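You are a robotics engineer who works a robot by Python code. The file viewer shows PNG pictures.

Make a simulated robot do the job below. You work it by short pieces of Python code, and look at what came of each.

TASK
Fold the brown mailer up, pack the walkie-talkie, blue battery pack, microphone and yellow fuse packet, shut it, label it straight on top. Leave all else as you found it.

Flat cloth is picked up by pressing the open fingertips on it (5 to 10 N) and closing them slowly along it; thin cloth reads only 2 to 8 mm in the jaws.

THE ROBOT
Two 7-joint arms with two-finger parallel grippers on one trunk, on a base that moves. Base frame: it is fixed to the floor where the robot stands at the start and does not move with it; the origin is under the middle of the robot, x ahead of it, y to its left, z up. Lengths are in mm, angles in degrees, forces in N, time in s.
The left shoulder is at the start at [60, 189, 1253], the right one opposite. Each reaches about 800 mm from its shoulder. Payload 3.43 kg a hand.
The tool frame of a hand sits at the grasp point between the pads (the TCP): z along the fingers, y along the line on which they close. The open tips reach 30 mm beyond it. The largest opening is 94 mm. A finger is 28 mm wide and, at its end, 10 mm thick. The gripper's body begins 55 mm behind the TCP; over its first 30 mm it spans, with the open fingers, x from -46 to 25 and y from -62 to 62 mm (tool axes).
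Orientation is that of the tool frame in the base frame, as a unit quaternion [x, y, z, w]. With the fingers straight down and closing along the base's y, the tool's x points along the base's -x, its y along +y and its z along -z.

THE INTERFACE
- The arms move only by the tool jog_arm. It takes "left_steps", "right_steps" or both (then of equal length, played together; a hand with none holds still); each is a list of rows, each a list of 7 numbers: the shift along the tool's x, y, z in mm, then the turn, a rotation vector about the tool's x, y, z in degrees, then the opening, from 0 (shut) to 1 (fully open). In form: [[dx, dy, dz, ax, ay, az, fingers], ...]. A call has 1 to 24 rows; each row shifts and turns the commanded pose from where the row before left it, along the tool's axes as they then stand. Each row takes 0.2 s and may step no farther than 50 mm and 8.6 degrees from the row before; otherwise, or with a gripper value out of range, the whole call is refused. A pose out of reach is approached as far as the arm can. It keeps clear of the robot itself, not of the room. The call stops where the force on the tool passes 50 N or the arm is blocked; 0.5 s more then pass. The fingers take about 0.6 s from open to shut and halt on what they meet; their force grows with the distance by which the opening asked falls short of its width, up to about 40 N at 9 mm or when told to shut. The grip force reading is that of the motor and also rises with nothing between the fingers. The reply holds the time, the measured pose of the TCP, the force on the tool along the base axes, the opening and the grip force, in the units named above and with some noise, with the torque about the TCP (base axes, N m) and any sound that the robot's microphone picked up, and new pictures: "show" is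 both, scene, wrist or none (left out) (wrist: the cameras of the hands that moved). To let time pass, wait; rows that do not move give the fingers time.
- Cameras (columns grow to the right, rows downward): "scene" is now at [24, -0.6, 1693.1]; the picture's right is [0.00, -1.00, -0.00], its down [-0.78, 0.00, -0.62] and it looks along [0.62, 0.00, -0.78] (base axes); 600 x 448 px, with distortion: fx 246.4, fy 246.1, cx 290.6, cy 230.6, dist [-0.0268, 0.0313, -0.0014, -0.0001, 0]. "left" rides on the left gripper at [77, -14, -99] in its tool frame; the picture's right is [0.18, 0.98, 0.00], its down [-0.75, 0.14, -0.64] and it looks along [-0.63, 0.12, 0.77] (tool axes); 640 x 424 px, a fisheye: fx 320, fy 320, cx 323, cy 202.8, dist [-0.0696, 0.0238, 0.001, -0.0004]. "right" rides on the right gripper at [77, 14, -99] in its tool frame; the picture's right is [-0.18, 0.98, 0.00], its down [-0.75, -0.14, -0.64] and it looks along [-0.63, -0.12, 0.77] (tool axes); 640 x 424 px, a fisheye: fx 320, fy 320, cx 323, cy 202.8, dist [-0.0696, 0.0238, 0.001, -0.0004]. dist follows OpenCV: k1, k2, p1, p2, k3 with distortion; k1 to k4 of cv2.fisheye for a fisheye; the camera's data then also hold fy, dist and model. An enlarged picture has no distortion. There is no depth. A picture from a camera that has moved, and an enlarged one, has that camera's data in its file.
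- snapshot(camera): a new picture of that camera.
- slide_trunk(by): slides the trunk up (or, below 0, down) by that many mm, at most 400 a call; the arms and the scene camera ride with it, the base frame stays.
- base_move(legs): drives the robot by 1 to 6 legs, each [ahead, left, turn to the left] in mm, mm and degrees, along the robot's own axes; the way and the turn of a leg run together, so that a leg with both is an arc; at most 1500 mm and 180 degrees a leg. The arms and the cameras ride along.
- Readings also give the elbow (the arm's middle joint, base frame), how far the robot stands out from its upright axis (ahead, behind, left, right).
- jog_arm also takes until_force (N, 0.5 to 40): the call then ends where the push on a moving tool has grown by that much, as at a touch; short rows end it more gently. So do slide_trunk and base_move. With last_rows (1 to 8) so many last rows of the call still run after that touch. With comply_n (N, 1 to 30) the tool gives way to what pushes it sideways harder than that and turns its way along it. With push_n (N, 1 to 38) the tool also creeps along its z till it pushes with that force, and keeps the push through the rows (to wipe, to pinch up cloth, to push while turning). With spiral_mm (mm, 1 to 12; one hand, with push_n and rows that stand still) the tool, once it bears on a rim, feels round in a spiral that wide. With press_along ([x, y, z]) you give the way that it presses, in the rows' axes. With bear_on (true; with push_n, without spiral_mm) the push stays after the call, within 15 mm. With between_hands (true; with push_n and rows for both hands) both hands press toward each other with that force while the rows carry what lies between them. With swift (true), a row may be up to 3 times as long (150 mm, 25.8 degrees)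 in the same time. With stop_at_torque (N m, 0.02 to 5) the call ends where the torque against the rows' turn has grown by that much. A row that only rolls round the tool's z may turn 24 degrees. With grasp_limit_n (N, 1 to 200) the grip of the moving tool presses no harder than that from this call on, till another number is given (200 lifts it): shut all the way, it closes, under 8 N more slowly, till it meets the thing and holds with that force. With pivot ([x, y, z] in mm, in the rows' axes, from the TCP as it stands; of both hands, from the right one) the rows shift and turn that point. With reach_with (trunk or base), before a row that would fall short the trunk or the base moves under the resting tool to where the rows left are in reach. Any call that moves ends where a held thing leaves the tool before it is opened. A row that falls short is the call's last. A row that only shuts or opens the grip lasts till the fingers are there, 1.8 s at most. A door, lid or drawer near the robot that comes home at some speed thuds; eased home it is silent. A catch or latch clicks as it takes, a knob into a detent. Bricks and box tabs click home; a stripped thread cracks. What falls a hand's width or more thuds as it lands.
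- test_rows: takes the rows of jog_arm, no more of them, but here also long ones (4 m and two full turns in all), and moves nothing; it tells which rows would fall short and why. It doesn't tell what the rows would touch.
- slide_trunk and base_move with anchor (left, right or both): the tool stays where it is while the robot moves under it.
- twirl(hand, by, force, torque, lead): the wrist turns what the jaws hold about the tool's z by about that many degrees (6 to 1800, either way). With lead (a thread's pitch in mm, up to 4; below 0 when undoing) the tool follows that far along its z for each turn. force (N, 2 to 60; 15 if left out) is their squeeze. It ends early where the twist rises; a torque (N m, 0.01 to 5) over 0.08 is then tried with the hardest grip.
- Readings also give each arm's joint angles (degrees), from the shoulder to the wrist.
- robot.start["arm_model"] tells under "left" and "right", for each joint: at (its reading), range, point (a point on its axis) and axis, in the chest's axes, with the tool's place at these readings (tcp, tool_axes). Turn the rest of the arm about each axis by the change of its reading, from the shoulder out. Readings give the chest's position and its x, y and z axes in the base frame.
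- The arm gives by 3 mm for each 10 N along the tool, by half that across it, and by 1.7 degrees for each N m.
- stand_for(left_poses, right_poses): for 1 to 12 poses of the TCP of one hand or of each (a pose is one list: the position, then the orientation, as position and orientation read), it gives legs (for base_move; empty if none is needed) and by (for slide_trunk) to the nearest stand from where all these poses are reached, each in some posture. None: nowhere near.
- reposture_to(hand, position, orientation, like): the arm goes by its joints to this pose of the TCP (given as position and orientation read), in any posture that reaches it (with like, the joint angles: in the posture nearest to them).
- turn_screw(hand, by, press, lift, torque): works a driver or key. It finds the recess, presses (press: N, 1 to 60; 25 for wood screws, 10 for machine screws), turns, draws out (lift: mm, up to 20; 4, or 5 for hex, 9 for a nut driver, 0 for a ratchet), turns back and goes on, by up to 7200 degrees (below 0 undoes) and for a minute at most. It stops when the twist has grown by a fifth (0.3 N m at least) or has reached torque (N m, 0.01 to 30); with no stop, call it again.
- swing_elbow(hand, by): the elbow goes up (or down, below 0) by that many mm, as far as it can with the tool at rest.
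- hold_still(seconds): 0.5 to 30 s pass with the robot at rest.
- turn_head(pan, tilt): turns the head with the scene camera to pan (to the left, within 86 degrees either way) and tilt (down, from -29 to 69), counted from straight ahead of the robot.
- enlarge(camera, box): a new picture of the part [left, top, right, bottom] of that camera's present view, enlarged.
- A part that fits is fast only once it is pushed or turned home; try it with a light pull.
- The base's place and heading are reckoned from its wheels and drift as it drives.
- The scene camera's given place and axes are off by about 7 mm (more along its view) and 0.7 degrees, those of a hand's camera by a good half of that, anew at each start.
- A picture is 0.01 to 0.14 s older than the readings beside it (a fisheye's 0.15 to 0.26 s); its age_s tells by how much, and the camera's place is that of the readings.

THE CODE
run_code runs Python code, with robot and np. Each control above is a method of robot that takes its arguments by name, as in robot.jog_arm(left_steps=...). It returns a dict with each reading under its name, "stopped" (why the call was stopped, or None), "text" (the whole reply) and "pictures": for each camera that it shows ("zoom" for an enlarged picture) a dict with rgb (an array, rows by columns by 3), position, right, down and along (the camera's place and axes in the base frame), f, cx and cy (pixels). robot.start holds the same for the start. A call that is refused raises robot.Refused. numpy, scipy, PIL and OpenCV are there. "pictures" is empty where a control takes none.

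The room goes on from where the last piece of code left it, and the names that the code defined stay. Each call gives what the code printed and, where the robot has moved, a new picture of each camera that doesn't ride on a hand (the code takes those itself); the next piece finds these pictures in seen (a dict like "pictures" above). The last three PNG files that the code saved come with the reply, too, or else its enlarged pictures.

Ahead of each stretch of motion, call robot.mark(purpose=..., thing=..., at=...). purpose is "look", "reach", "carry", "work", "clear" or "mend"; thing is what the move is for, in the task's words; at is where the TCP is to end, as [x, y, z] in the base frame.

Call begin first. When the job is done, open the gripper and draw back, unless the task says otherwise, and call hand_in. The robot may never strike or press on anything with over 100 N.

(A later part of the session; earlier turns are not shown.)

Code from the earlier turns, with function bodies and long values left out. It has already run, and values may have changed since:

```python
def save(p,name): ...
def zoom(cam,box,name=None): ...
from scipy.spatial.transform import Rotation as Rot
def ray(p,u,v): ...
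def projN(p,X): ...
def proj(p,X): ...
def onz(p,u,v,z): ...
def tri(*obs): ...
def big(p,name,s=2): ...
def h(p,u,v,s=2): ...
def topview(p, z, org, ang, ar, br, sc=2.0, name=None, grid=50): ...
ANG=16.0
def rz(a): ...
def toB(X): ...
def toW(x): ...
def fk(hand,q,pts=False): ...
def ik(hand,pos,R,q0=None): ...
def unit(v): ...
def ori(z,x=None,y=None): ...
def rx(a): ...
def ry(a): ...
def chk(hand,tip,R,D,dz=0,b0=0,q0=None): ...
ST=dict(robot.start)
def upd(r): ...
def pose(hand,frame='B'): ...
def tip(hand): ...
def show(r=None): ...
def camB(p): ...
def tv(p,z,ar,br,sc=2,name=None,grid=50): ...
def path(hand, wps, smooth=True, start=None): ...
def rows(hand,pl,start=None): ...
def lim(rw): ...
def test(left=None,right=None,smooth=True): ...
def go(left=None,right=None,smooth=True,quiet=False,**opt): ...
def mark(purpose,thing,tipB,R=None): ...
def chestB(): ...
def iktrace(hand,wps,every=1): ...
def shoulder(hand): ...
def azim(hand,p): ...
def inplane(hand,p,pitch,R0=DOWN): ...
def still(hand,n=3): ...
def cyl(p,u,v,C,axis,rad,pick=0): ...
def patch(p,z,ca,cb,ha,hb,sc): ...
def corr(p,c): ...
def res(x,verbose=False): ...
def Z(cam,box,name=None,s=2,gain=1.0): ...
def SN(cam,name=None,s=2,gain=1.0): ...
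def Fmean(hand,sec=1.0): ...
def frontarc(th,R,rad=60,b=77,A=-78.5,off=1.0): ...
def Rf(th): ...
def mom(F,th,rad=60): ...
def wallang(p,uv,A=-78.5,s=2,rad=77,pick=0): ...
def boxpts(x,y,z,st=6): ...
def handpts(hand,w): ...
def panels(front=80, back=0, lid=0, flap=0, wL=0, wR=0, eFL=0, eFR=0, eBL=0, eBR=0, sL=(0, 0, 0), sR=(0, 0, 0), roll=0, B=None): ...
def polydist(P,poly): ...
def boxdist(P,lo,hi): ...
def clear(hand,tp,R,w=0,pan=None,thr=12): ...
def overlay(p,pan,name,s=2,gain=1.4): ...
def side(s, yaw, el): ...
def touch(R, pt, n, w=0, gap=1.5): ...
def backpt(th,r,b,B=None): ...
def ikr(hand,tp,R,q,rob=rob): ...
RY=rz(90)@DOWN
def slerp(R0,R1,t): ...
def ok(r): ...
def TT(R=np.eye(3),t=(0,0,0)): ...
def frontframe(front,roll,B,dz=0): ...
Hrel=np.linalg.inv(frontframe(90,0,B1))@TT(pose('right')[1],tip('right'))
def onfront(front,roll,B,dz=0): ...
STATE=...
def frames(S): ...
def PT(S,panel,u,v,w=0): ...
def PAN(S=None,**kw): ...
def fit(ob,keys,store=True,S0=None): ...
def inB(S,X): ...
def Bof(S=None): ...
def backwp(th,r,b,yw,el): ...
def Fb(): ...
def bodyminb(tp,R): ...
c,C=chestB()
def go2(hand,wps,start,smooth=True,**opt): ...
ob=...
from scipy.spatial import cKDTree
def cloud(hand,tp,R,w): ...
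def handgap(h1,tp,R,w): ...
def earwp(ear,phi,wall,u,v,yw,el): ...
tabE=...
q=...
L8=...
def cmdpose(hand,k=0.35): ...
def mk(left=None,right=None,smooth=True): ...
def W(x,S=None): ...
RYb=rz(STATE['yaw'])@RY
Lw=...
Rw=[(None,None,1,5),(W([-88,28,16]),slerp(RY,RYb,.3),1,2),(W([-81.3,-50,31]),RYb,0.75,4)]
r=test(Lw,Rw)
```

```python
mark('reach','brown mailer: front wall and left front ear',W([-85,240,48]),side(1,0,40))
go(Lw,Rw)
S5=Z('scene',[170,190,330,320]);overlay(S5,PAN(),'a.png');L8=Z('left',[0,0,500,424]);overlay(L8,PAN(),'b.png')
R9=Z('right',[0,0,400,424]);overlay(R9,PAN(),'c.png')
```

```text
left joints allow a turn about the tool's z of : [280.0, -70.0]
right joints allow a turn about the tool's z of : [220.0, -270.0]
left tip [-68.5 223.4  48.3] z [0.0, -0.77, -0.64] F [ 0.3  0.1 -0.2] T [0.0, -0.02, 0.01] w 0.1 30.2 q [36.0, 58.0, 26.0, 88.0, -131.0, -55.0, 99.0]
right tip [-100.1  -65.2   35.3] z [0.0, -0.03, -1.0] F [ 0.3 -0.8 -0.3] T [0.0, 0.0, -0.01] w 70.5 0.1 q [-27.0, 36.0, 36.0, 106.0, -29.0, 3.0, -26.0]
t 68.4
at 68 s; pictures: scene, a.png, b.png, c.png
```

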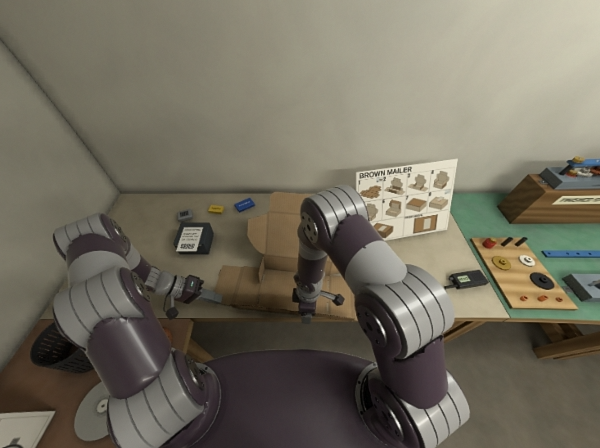

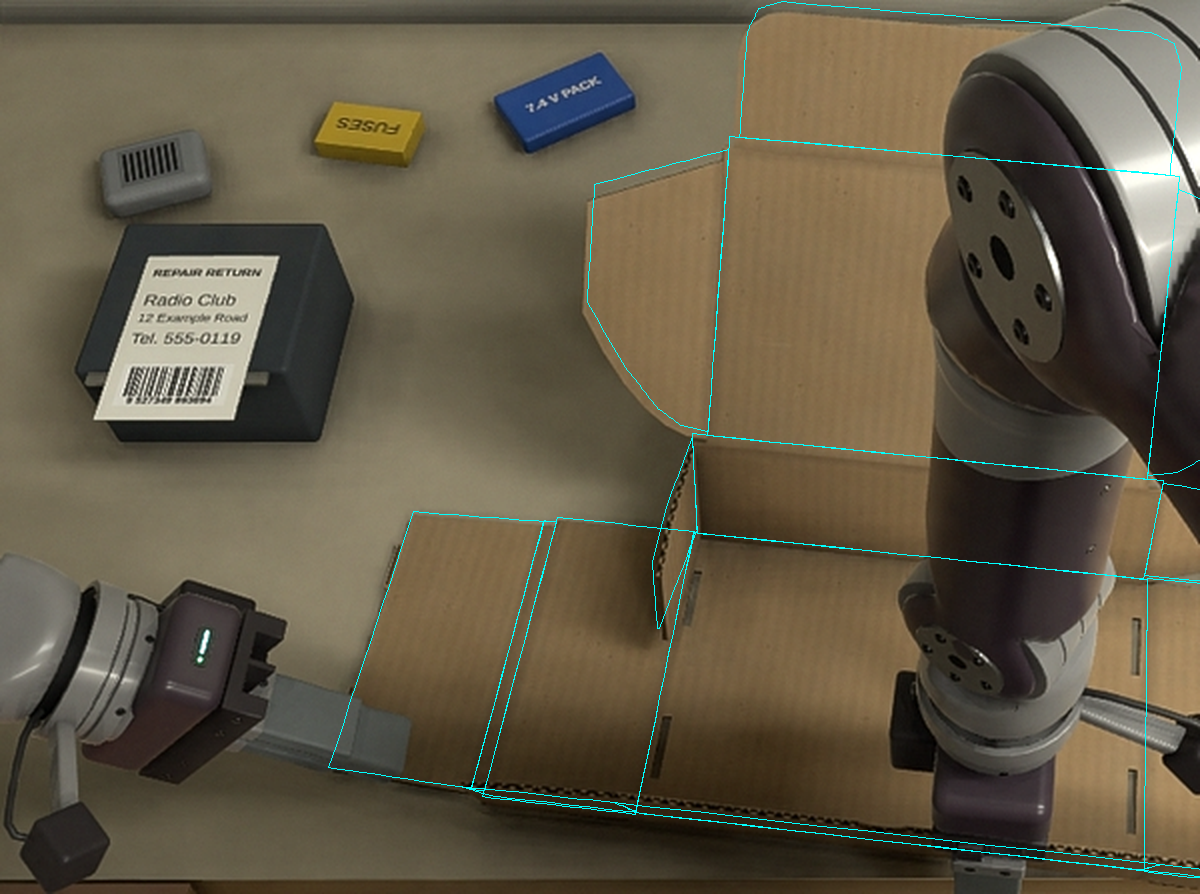

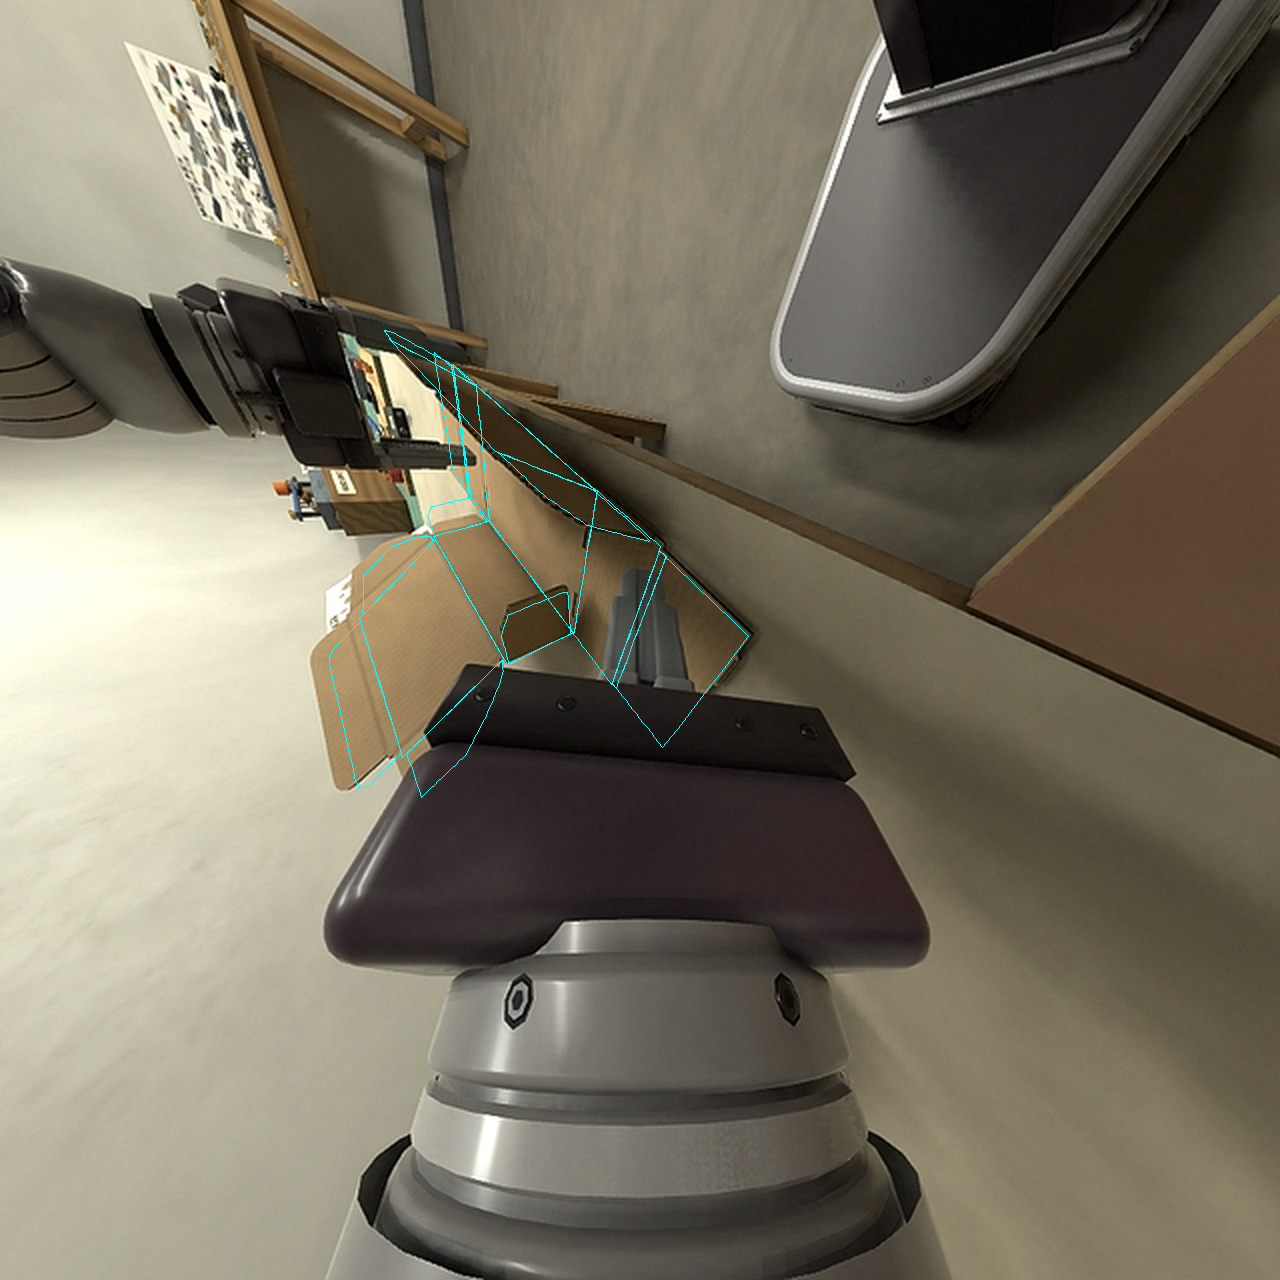

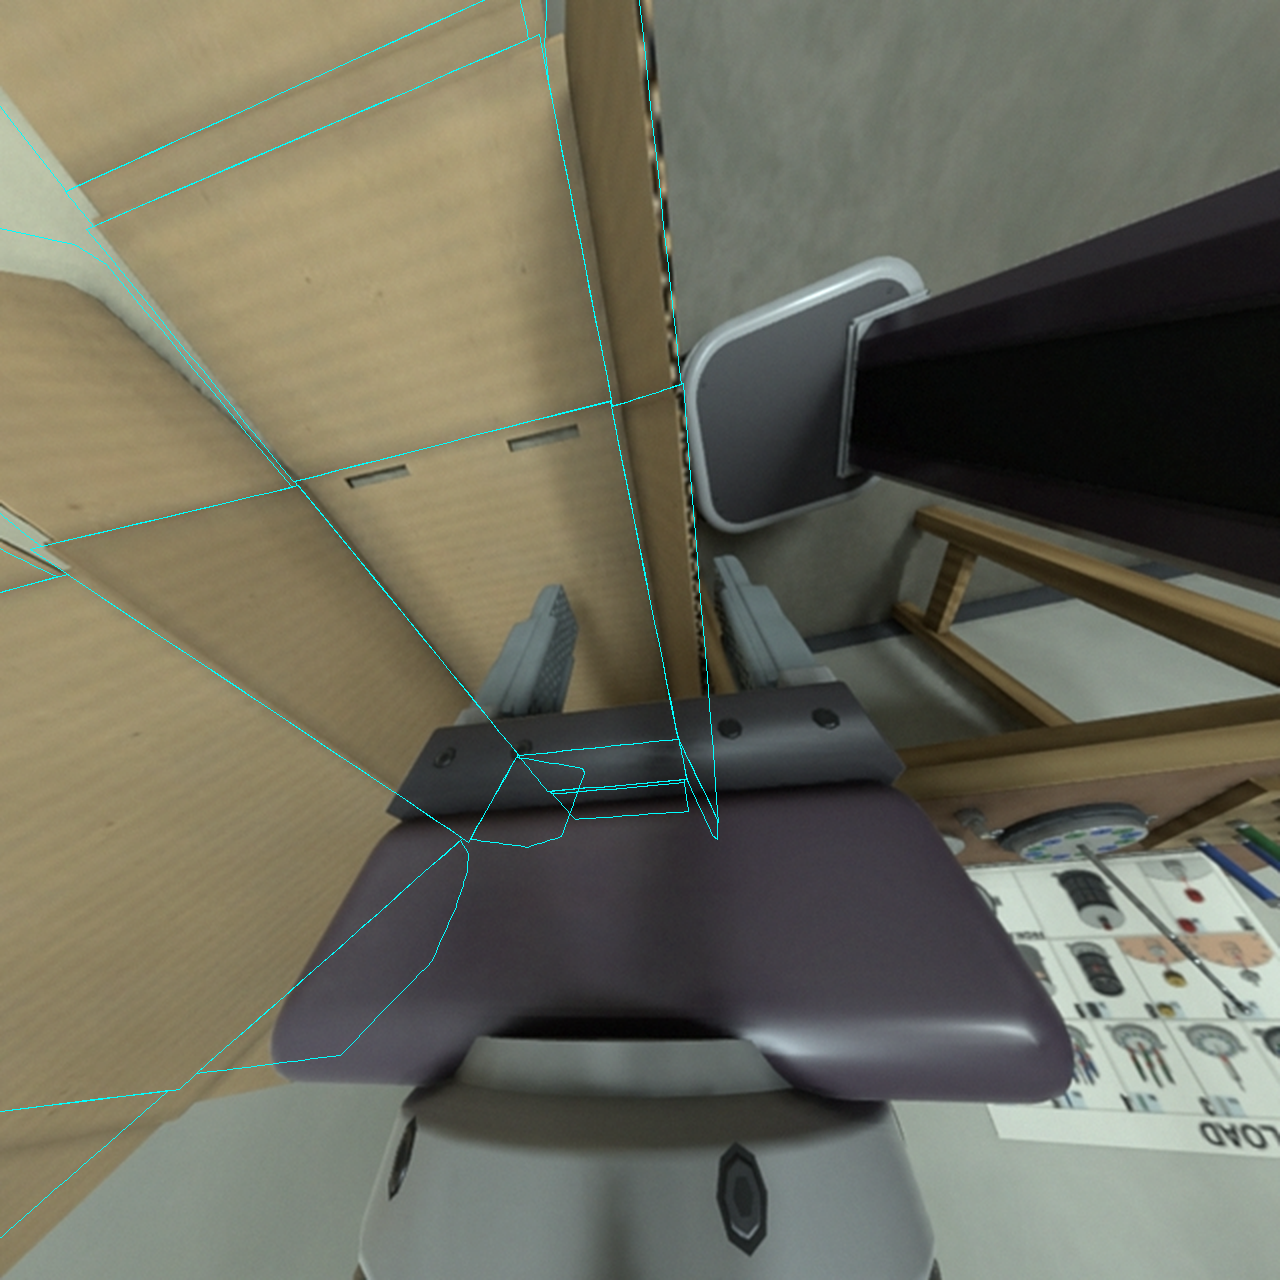

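```python
ob=[(R9,(347,484),'base',60,-121.25),(R9,(408,470),'base',26.6,-121.25),(R9,(509,446),'base',-26.6,-121.25),(R9,(579,431),'base',-60,-121.25),(R9,(47,541),'back',78,-125.5),
(S5,(697,571),'base',60,121.25),(S5,(686,624),'base',26.6,121.25),(S5,(666,716),'base',-26.6,121.25),(S5,(655,776),'base',-60,121.25),(S5,(1136,618),'base',60,-121.25),(S5,(1135,674),'base',26.6,-121.25),(S5,(1133,770),'base',-26.6,-121.25),(S5,(1131,833),'base',-60,-121.25),(S5,(587,203),'wL',130,68),(S5,(726,148),'lid',160,117),(S5,(666,637),'eBL',5,74,0),(S5,(692,440),'back',78,125.5)]
fit(ob,['a','b','yaw','back','lid','wL','eBL'])
RYb=rz(STATE['yaw'])@RY
mark('work','brown mailer: hold the front wall upright',W([-81.3,-52,33]),RYb)
go(None,[(W([-81.3,-52,33]),RYb,0.35,3),(None,None,0,1)])
def setrel():
    global Hrel
    Hrel=np.linalg.inv(frames(dict(STATE,front=90,roll=0,pitch=0))['front'])@TT(pose(HOLD)[1],tip(HOLD))
def onfront(**kw):
    M=frames(dict(STATE,**kw))['front']@Hrel;return M[:3,3],M[:3,:3]
HOLD='right';STATE['front']=90;setrel()
STATE.update(a=-12,b=-22,yaw=0)
go([([-100,218,40],side(1,0,40),0,4)],[(*onfront(dz=0.3),0,4)])
r=upd(robot.jog_arm(right_steps=[[0,0,0,0,0,0,0]]*3,push_n=10,bear_on=True));show(r)
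S5=Z('scene',[170,190,330,320]);overlay(S5,PAN(),'a.png');L8=Z('left',[100,0,500,300]);overlay(L8,PAN(),'b.png')
```

```text
{'a': -17.4, 'b': -23.4, 'yaw': -7.4, 'back': 79.3, 'lid': -25.3, 'wL': 20.7, 'eBL': 88.6} res [0.3 0.8 0.3 0.6 1.1 0.9 0.2 0.5 0.7 0.7 0.8 0.6 0.9 0.3 1.2 0.4 1. ]
right joints allow a turn about the tool's z of : [220.0, -280.0]
left tip [-68.3 223.3  48.1] z [0.0, -0.77, -0.64] F [-0.6 -0.2  0.4] T [-0.0, -0.04, 0.01] w 0.1 30.5 q [36.0, 58.0, 26.0, 88.0, -131.0, -55.0, 99.0]
right tip [-104.3  -65.    32.7] z [-0.0, 0.0, -1.0] F [ 0.4 -0.   1.7] T [0.04, -0.03, 0.05] w 6.8 40.0 q [-26.0, 39.0, 32.0, 110.0, -29.0, -1.0, -28.0]
t 69.8
left joints allow a turn about the tool's z of : [280.0, -80.0]
right joints allow a turn about the tool's z of : [230.0, -260.0]
left tip [-100.2  216.9   40. ] z [-0.0, -0.77, -0.64] F [ 0.2  0.1 -0.6] T [-0.02, 0.03, 0.01] w 0.1 31.2 q [38.0, 56.0, 29.0, 91.0, -131.0, -52.0, 93.0]
right tip [-93.2 -74.8  33.8] z [-0.01, 0.01, -1.0] F [0.6 1.1 0.7] T [-0.18, -0.03, -0.05] w 6.8 40.8 q [-23.0, 45.0, 21.0, 116.0, -36.0, -1.0, -32.0]
t 71.0
left_mean force : [0.37, 0.21, 0.03]
right_mean force : [-0.58, -0.08, 8.06]
right_still pressing with : 10
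right joints allow a turn about the tool's z of : [230.0, -260.0]
left tip [-101.6  216.9   40.5] z [-0.0, -0.77, -0.64] F [-0.5  0.5 -0.4] T [-0.03, -0.0, 0.01] w 0.1 30.5 q [38.0, 56.0, 29.0, 91.0, -131.0, -52.0, 93.0]
right tip [-93.1 -74.8  33. ] z [-0.01, 0.01, -1.0] F [ 0.7 -0.   9.6] T [-0.34, -0.06, -0.09] w 6.8 40.6 q [-23.0, 44.0, 23.0, 114.0, -35.0, -1.0, -32.0]
t 72.0
at 72 s; pictures: scene, a.png, b.png
```

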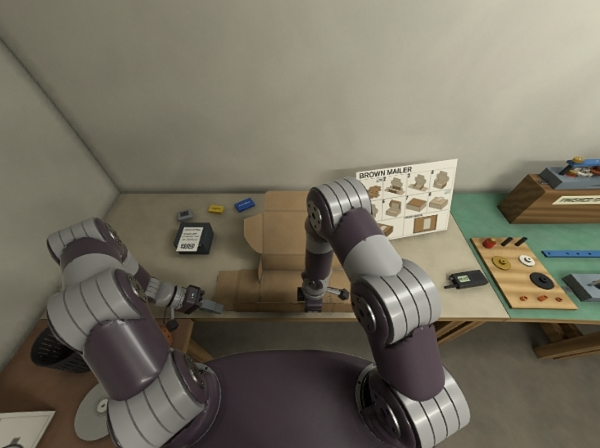

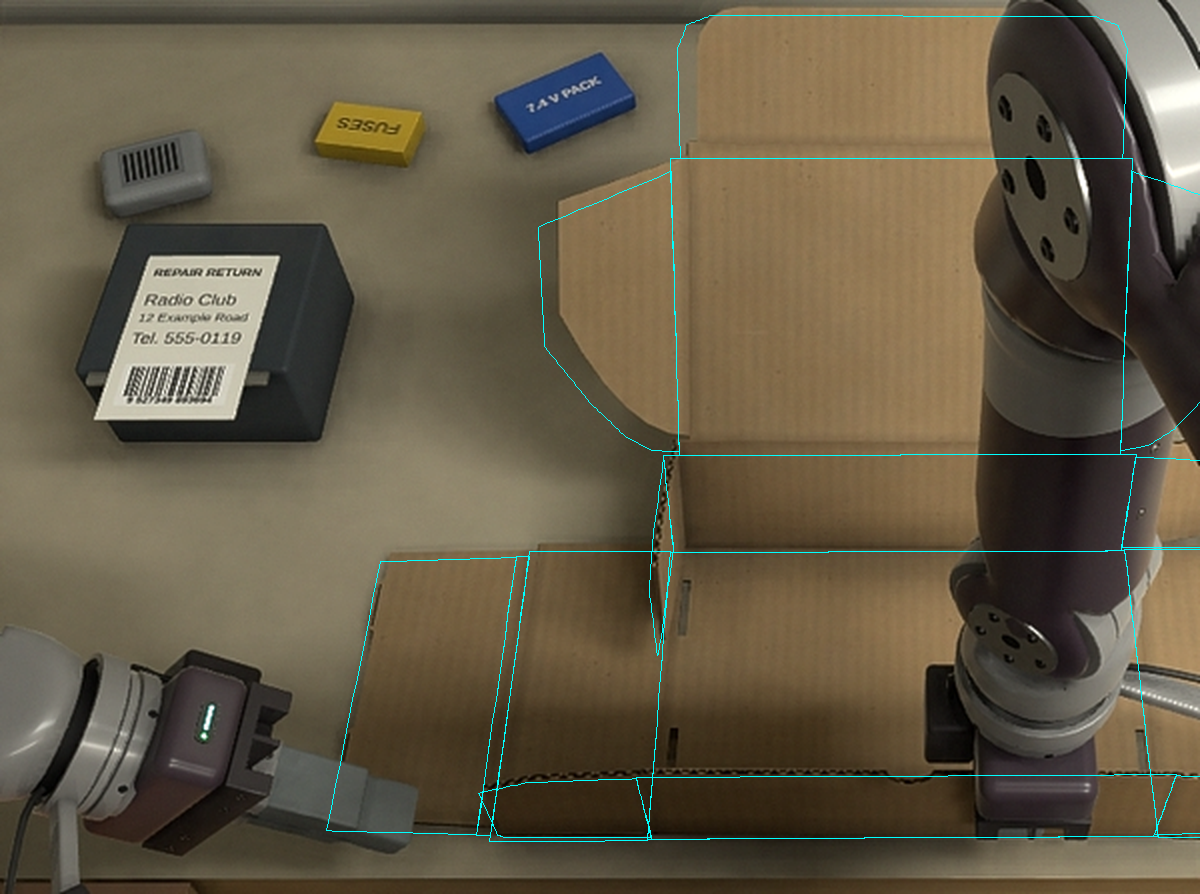

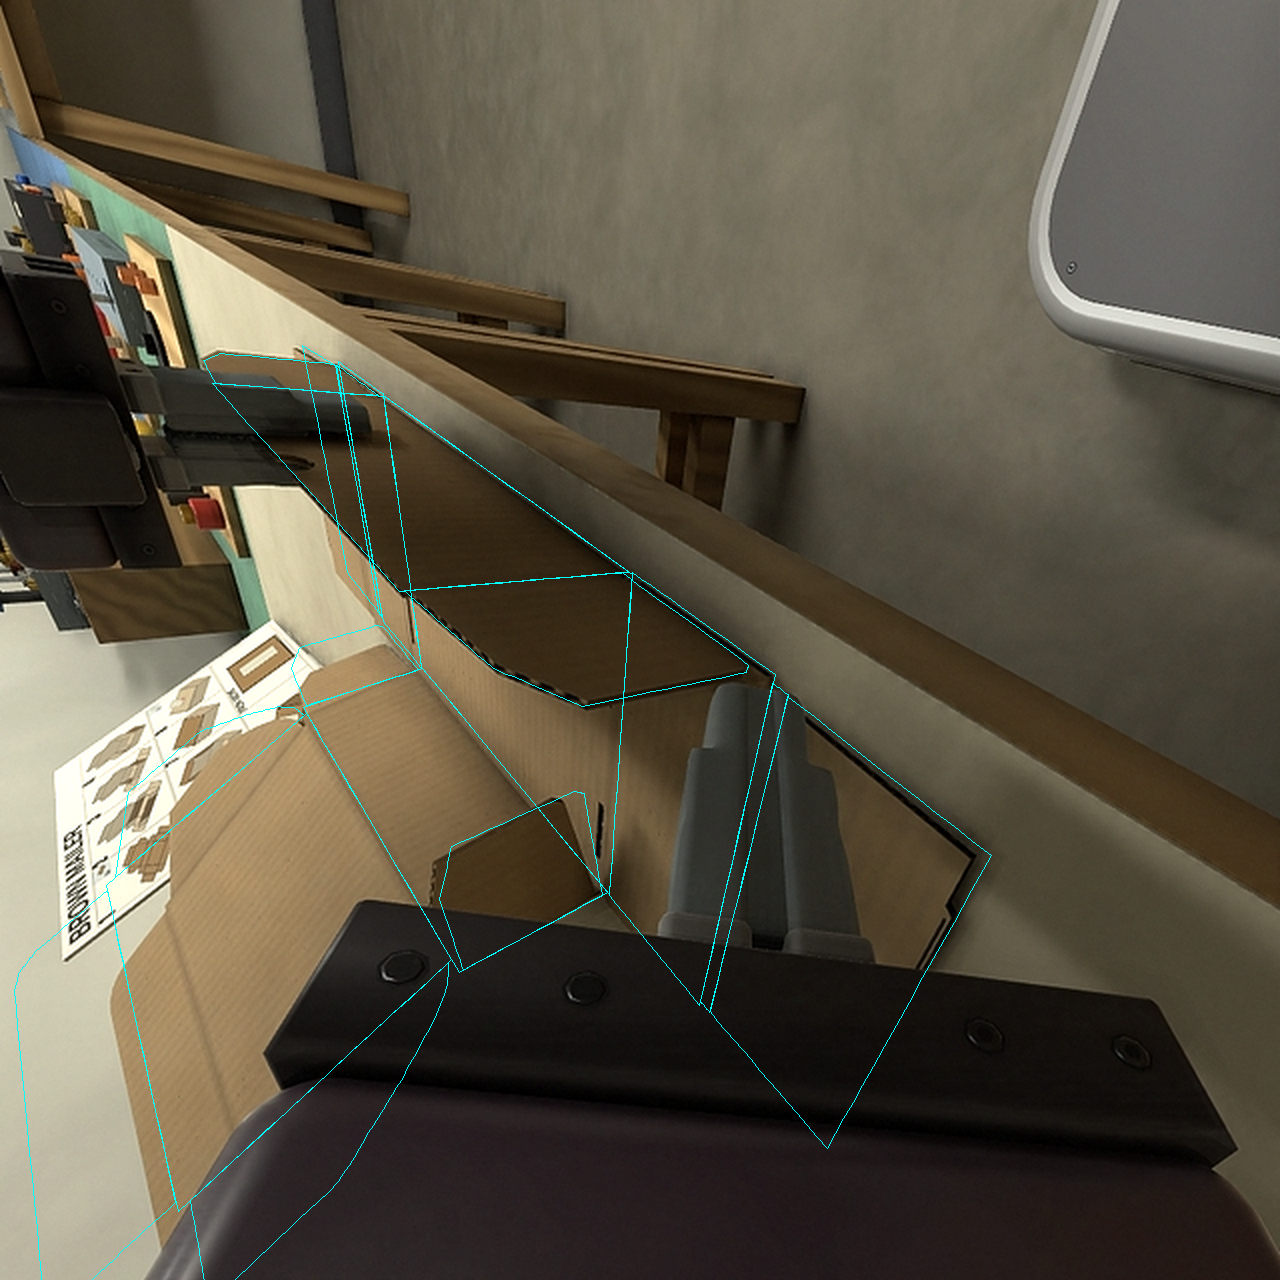

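```python
ob=[(S5,(687,580),'base',60,121.25),(S5,(683,635),'base',26.6,121.25),(S5,(674,728),'base',-26.6,121.25),(S5,(1140,730),'base',-26.6,-121.25),(S5,(559,202),'wL',130,68),(S5,(559,311),'wL',68,68),(S5,(688,144),'lid',160,117),(S5,(676,441),'back',78,125.5),(S5,(390,554),'inL',76,75),(L8,(975,853),'inL',-76,75),(L8,(600,802),'base',26.6,121.25),(L8,(599,857),'base',60,121.25),(L8,(558,798),'eBL',5,74,0),(L8,(167,912),'lid',160,-117),(L8,(585,706),'eFL',-60,75.5,0)]
fit(ob,['a','b','yaw','back','lid','wL','eBL','eFL'])
tabF=[(-8,90,32,57,0,39),(20,90,32,55,0,39),(45,90,32,55,0,39),(70,90,32,55,-2,39),(95,90,32,55,-5,39),(120,90,32,56,-9,40),(143,90,32,57,-14,40),(163,90,32,58,-18,41)]
q=np.array(ST['left_joint angles'])
for t in tabF:
    tp,R=earwp('eFL',*t);q,e=ik('left',C.T@(tp-30*R[:,2]-c),C.T@R,q)
    print(t[0],inB(STATE,tp),q,round(e),handgap('left',tp,R,0),clear('left',tp,R,0,PAN(eFL=t[0]),thr=10))
print(inB(STATE,tip('left')))
```

```text
{'a': -9.3, 'b': -25.9, 'yaw': 0.0, 'back': 73.1, 'lid': -30.5, 'wL': -3.1, 'eBL': 89.7, 'eFL': -0.5} res [0.7 0.6 1.1 1.8 2.6 1.5 2.3 2.1 1.7 1.3 1.1 0.3 0.7 4.2 2.5]
-8 [-104.6  179.5   34.6] [  30.5   53.6   36.5   95.  -116.8  -48.5   84.2] 0 193 {'tip/eFL': -1, 'finger/eFL': -1}
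20 [-77.3 182.3  34.5] [  28.4   55.6   33.4   91.6 -118.1  -50.6   89.3] 0 196 {'tip/eFL': -1, 'finger/eFL': 4}
45 [-52.6 174.4  34.4] [  25.3   57.3   31.2   88.8 -117.3  -52.1   93.1] 0 189 {'tip/eFL': -1, 'finger/eFL': 8}
70 [-33.3 154.5  34.1] [  20.6   58.8   29.4   86.2 -116.7  -53.3   96.4] 0 172 {'tip/eFL': -1}
95 [-25.8 126.9  33.9] [  15.5   59.6   28.6   84.9 -115.6  -53.6   98.1] 0 150 {'tip/eFL': -1}
120 [-27.2 106.9  33.7] [  11.4   59.6   27.9   84.5 -116.3  -53.1   99.3] 0 134 {'tip/eFL': -1}
143 [-35.7  88.1  33.6] [   7.9   60.1   27.5   84.  -118.1  -53.5   99.8] 0 117 {'tip/eFL': -1, 'finger/eFL': 8}
163 [-49.4  74.3  33.5] [   4.9   59.    28.    85.3 -118.8  -52.3   99. ] 0 102 {'tip/eFL': -1, 'finger/eFL': 6, 'body/eBL': 9}
[-92.2 242.8  40. ]
at 72 s; pictures: none, as the robot has not moved
```

```python
Lw=[(W([-106,210,36]),side(1,0,39),0,2)]+[(*earwp('eFL',*t),0,n) for t,n in zip(tabF,(2,2,2,2,2,2,2,2))]+[(None,None,None,5)]
r=test(Lw)
if ok(r):
    mark('work','brown mailer: left front ear in',*earwp('eFL',*tabF[-1]))
    go(Lw)
    STATE['wL']=12
    S5=Z('scene',[170,190,330,320]);overlay(S5,PAN(eFL=163),'a.png')
```

```text
{'left_steps': (23, (np.float64(19.4), np.float64(2.5)))}
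every row is in reach
left_mean force : [0.67, 0.61, -0.09]
right_mean force : [-0.76, 0.65, 9.37]
right_still pressing with : 10
left joints allow a turn about the tool's z of : [290.0, -70.0]
left tip [-57.6  50.4  33.6] z [-0.23, -0.72, -0.65] F [ 0.3  0.2 -0.9] T [0.04, -0.04, -0.02] w 0.1 30.1 q [5.0, 59.0, 27.0, 87.0, -118.0, -52.0, 98.0]
right tip [-92.9 -74.8  32.9] z [-0.01, 0.01, -1.0] F [-2.1  0.2 10.9] T [0.25, -0.06, -0.07] w 6.8 39.5 q [-23.0, 44.0, 23.0, 114.0, -35.0, -1.0, -32.0]
t 76.7
at 77 s; pictures: scene, a.png
```

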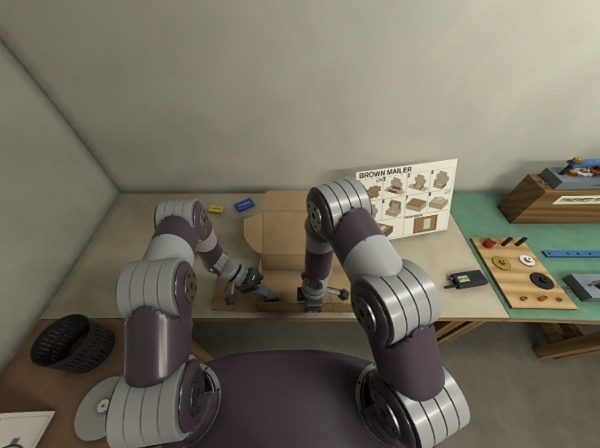

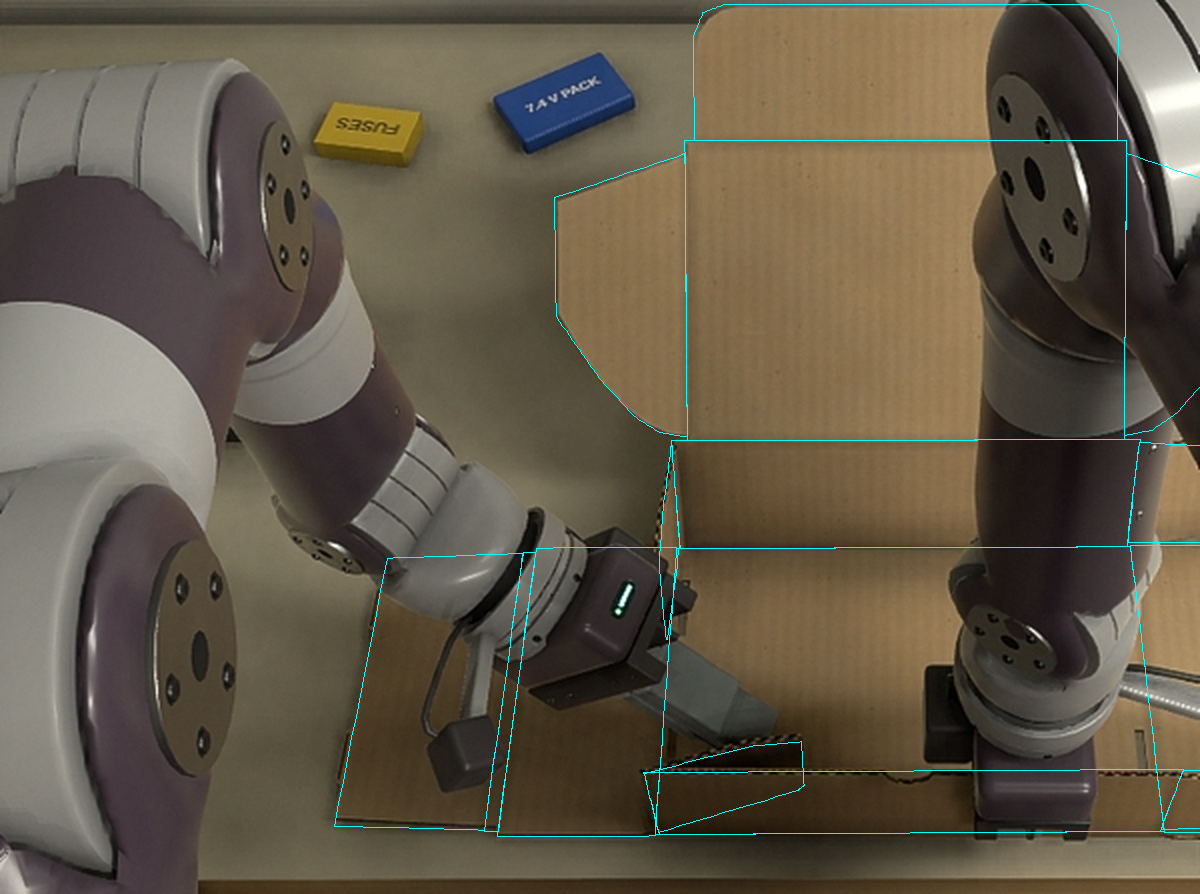

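```python
STATE.update(eFL=88,front=90)
_p,_R=pose('right');Hrel=np.linalg.inv(frames(STATE)['front'])@TT(_R,tip('right'))
RS=side(1,0,38)
Lw=[(*earwp('eFL',125,90,32,56,-9,40),0,3),(W([-20,140,36]),side(1,-3,39),0,2),(W([-6,240,44]),RS,0,3),(W([0,310,42]),RS,0,2),(W([0,314,36]),RS,0,2)]
Rw=[(*onfront(dz=0.3),0,1),(None,None,0,8),(*onfront(roll=9,dz=0.8),0,4)]
for p,R,o in path('left',Lw)[4:]: print(inB(STATE,p+30*R[:,2]),clear('left',p+30*R[:,2],R,0,PAN(),thr=14))
r=test(Lw,Rw)
if ok(r):
    mark('reach','brown mailer: left side wall',W([0,314,36]),RS)
    go(Lw,Rw)
    S5=Z('scene',[170,190,330,320]);overlay(S5,PAN(roll=9),'a.png');L8=Z('left',[100,0,500,300]);overlay(L8,PAN(roll=9),'b.png')
```

```text
[-20.  140.   35.5] {'tip/eFL': 4}
[-15.2 168.7  38.1] {}
[-10.2 204.1  41.7] {}
[ -6.  240.   43.5] {}
[ -2.1 282.6  42.9] {}
[  0.  310.   41.5] {}
[  0.  312.9  39.1] {}
[  0.  314.   35.5] {}
{'left_steps': (13, (np.float64(42.8), np.float64(3.0))), 'right_steps': (13, (np.float64(5.0), np.float64(2.1)))}
every row is in reach
left joints allow a turn about the tool's z of : [290.0, -60.0]
right joints allow a turn about the tool's z of : [200.0, -250.0]
left tip [ -9.1 287.   38. ] z [-0.0, -0.79, -0.62] F [ 0.4 -0.8 -0.4] T [0.02, -0.01, -0.03] w 0.1 30.8 q [38.0, 74.0, 14.0, 67.0, -139.0, -70.0, 111.0]
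right tip [-93.  -80.3  45.7] z [-0.0, 0.15, -0.99] F [-0.7  3.1  3.4] T [-0.62, -0.06, 0.12] w 6.8 39.7 q [-16.0, 48.0, 11.0, 126.0, -49.0, -11.0, -26.0]
t 79.8
at 80 s; pictures: scene, a.png, b.png
```

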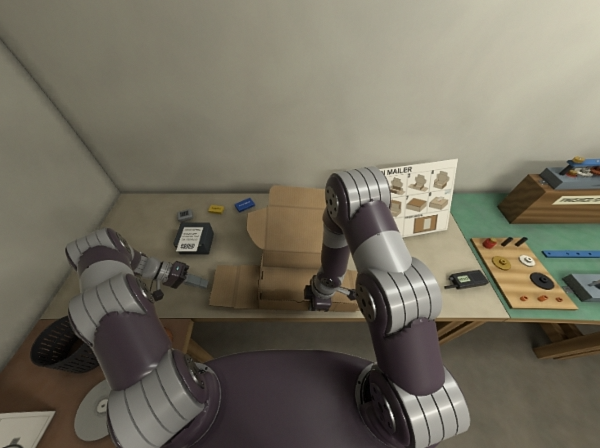

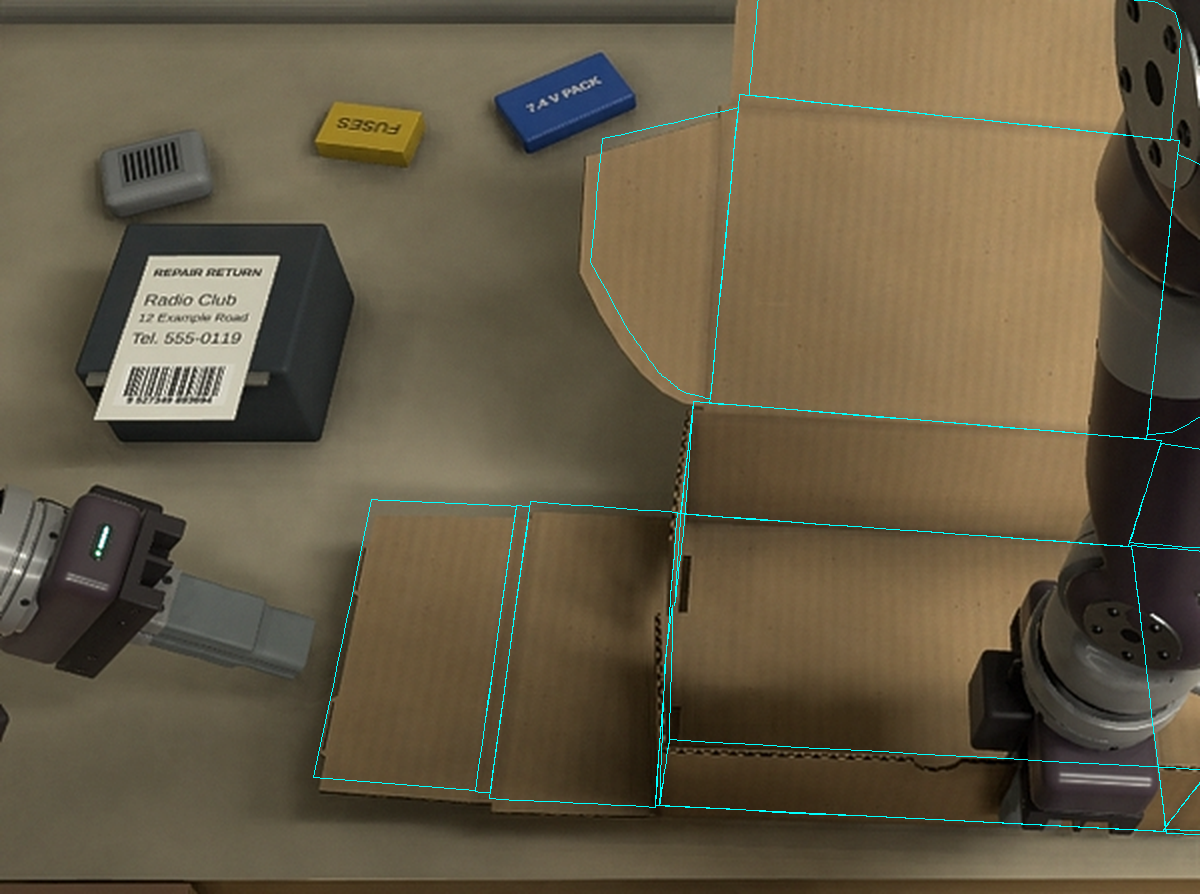

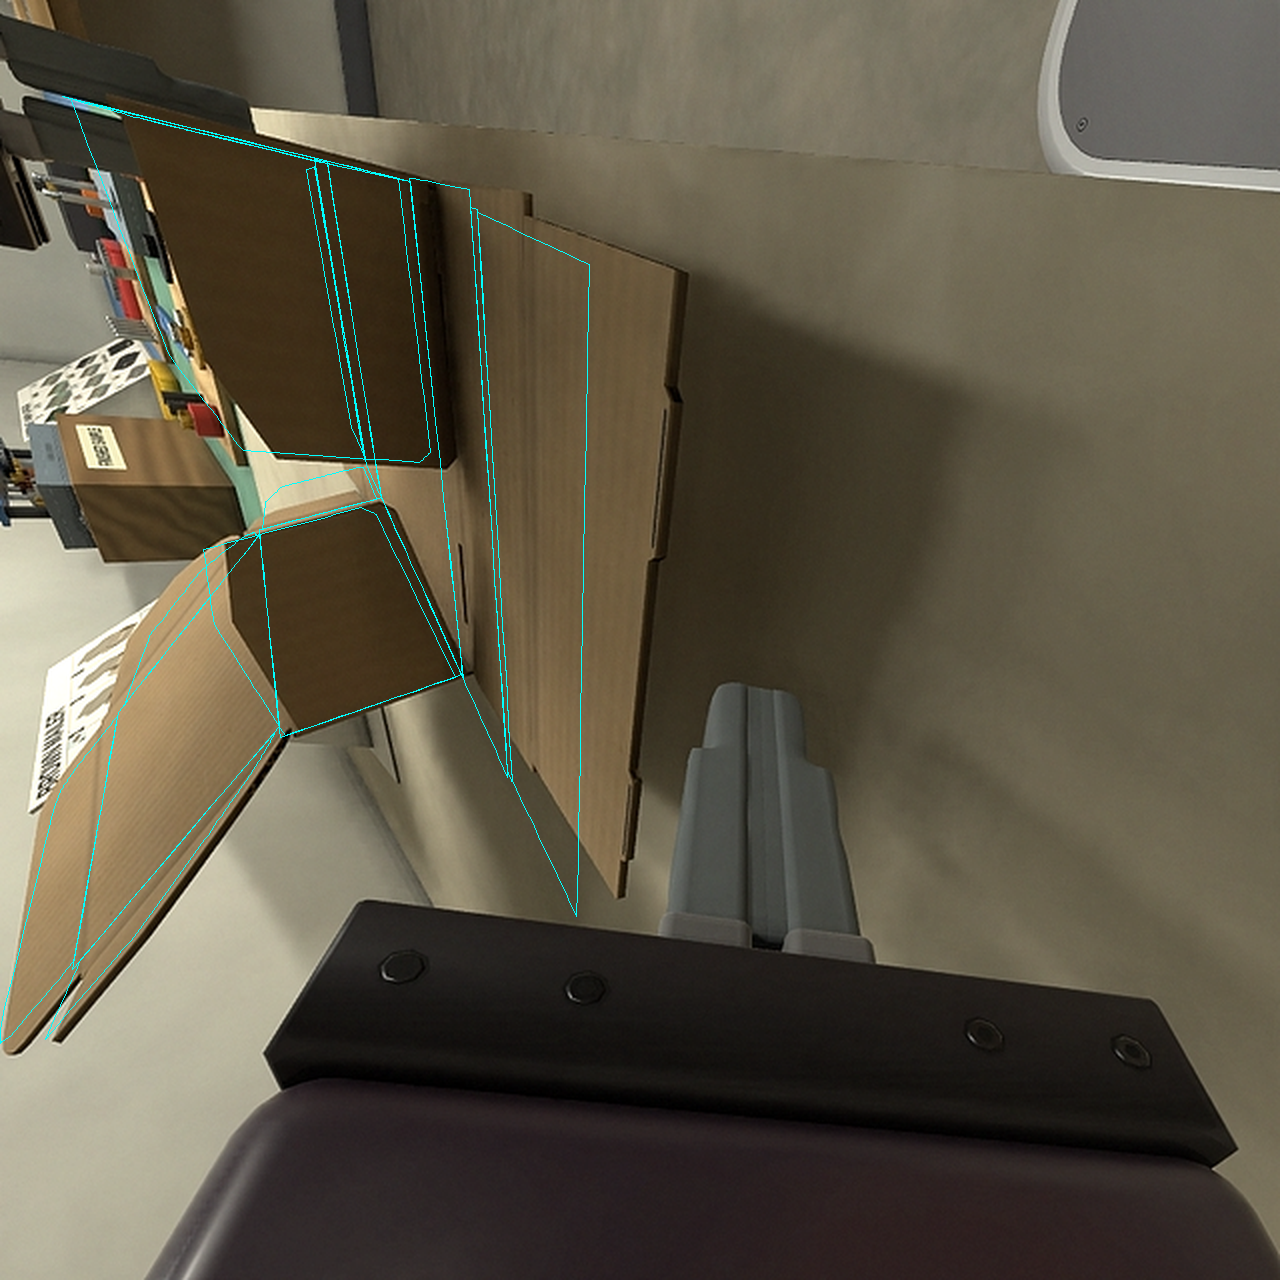

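```python
Lw=[(W([0,292,25]),RS,0,2),(W([0,266,20]),RS,0,2),(W([0,262,22]),RS,0,4)]
Rw=[(None,None,0,4),(*onfront(roll=0,dz=-2),0,4)]
mark('work','brown mailer: left side wall up',W([0,262,22]),RS)
go(Lw,Rw)
r=upd(robot.jog_arm(right_steps=[[0,0,0,0,0,0,0]]*3,push_n=22,bear_on=True));show(r)
S5=Z('scene',[170,190,330,320]);overlay(S5,PAN(oL=18),'a.png');L8=Z('left',[100,0,500,300]);overlay(L8,PAN(oL=18),'b.png')
```

```text
left joints allow a turn about the tool's z of : [290.0, -60.0]
right joints allow a turn about the tool's z of : [230.0, -270.0]
left tip [ -9.3 236.8  20.3] z [-0.0, -0.79, -0.62] F [ 0.4  0.7 -0.7] T [0.03, -0.01, -0.02] w 0.1 30.8 q [33.0, 72.0, 18.0, 71.0, -133.0, -64.0, 107.0]
right tip [-95.2 -74.7  32.5] z [-0.01, 0.03, -1.0] F [ 0.1 -3.4  5.6] T [0.55, -0.13, -0.22] w 6.9 40.3 q [-22.0, 44.0, 23.0, 115.0, -36.0, -3.0, -31.0]
t 81.7
left_mean force : [0.39, 1.0, -0.88]
right_mean force : [1.72, -5.74, 18.11]
right_still pressing with : 22
right joints allow a turn about the tool's z of : [230.0, -270.0]
left tip [ -9.5 236.7  20.1] z [-0.0, -0.79, -0.62] F [0.2 0.9 0.2] T [-0.03, 0.01, -0.03] w 0.1 30.6 q [33.0, 72.0, 18.0, 71.0, -133.0, -64.0, 107.0]
right tip [-95.1 -74.8  32.5] z [-0.01, 0.02, -1.0] F [-0.4 -6.2 21.2] T [0.3, -0.1, -0.21] w 6.8 40.1 q [-22.0, 44.0, 24.0, 114.0, -36.0, -2.0, -31.0]
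t 82.5
at 83 s; pictures: scene, a.png, b.png
```

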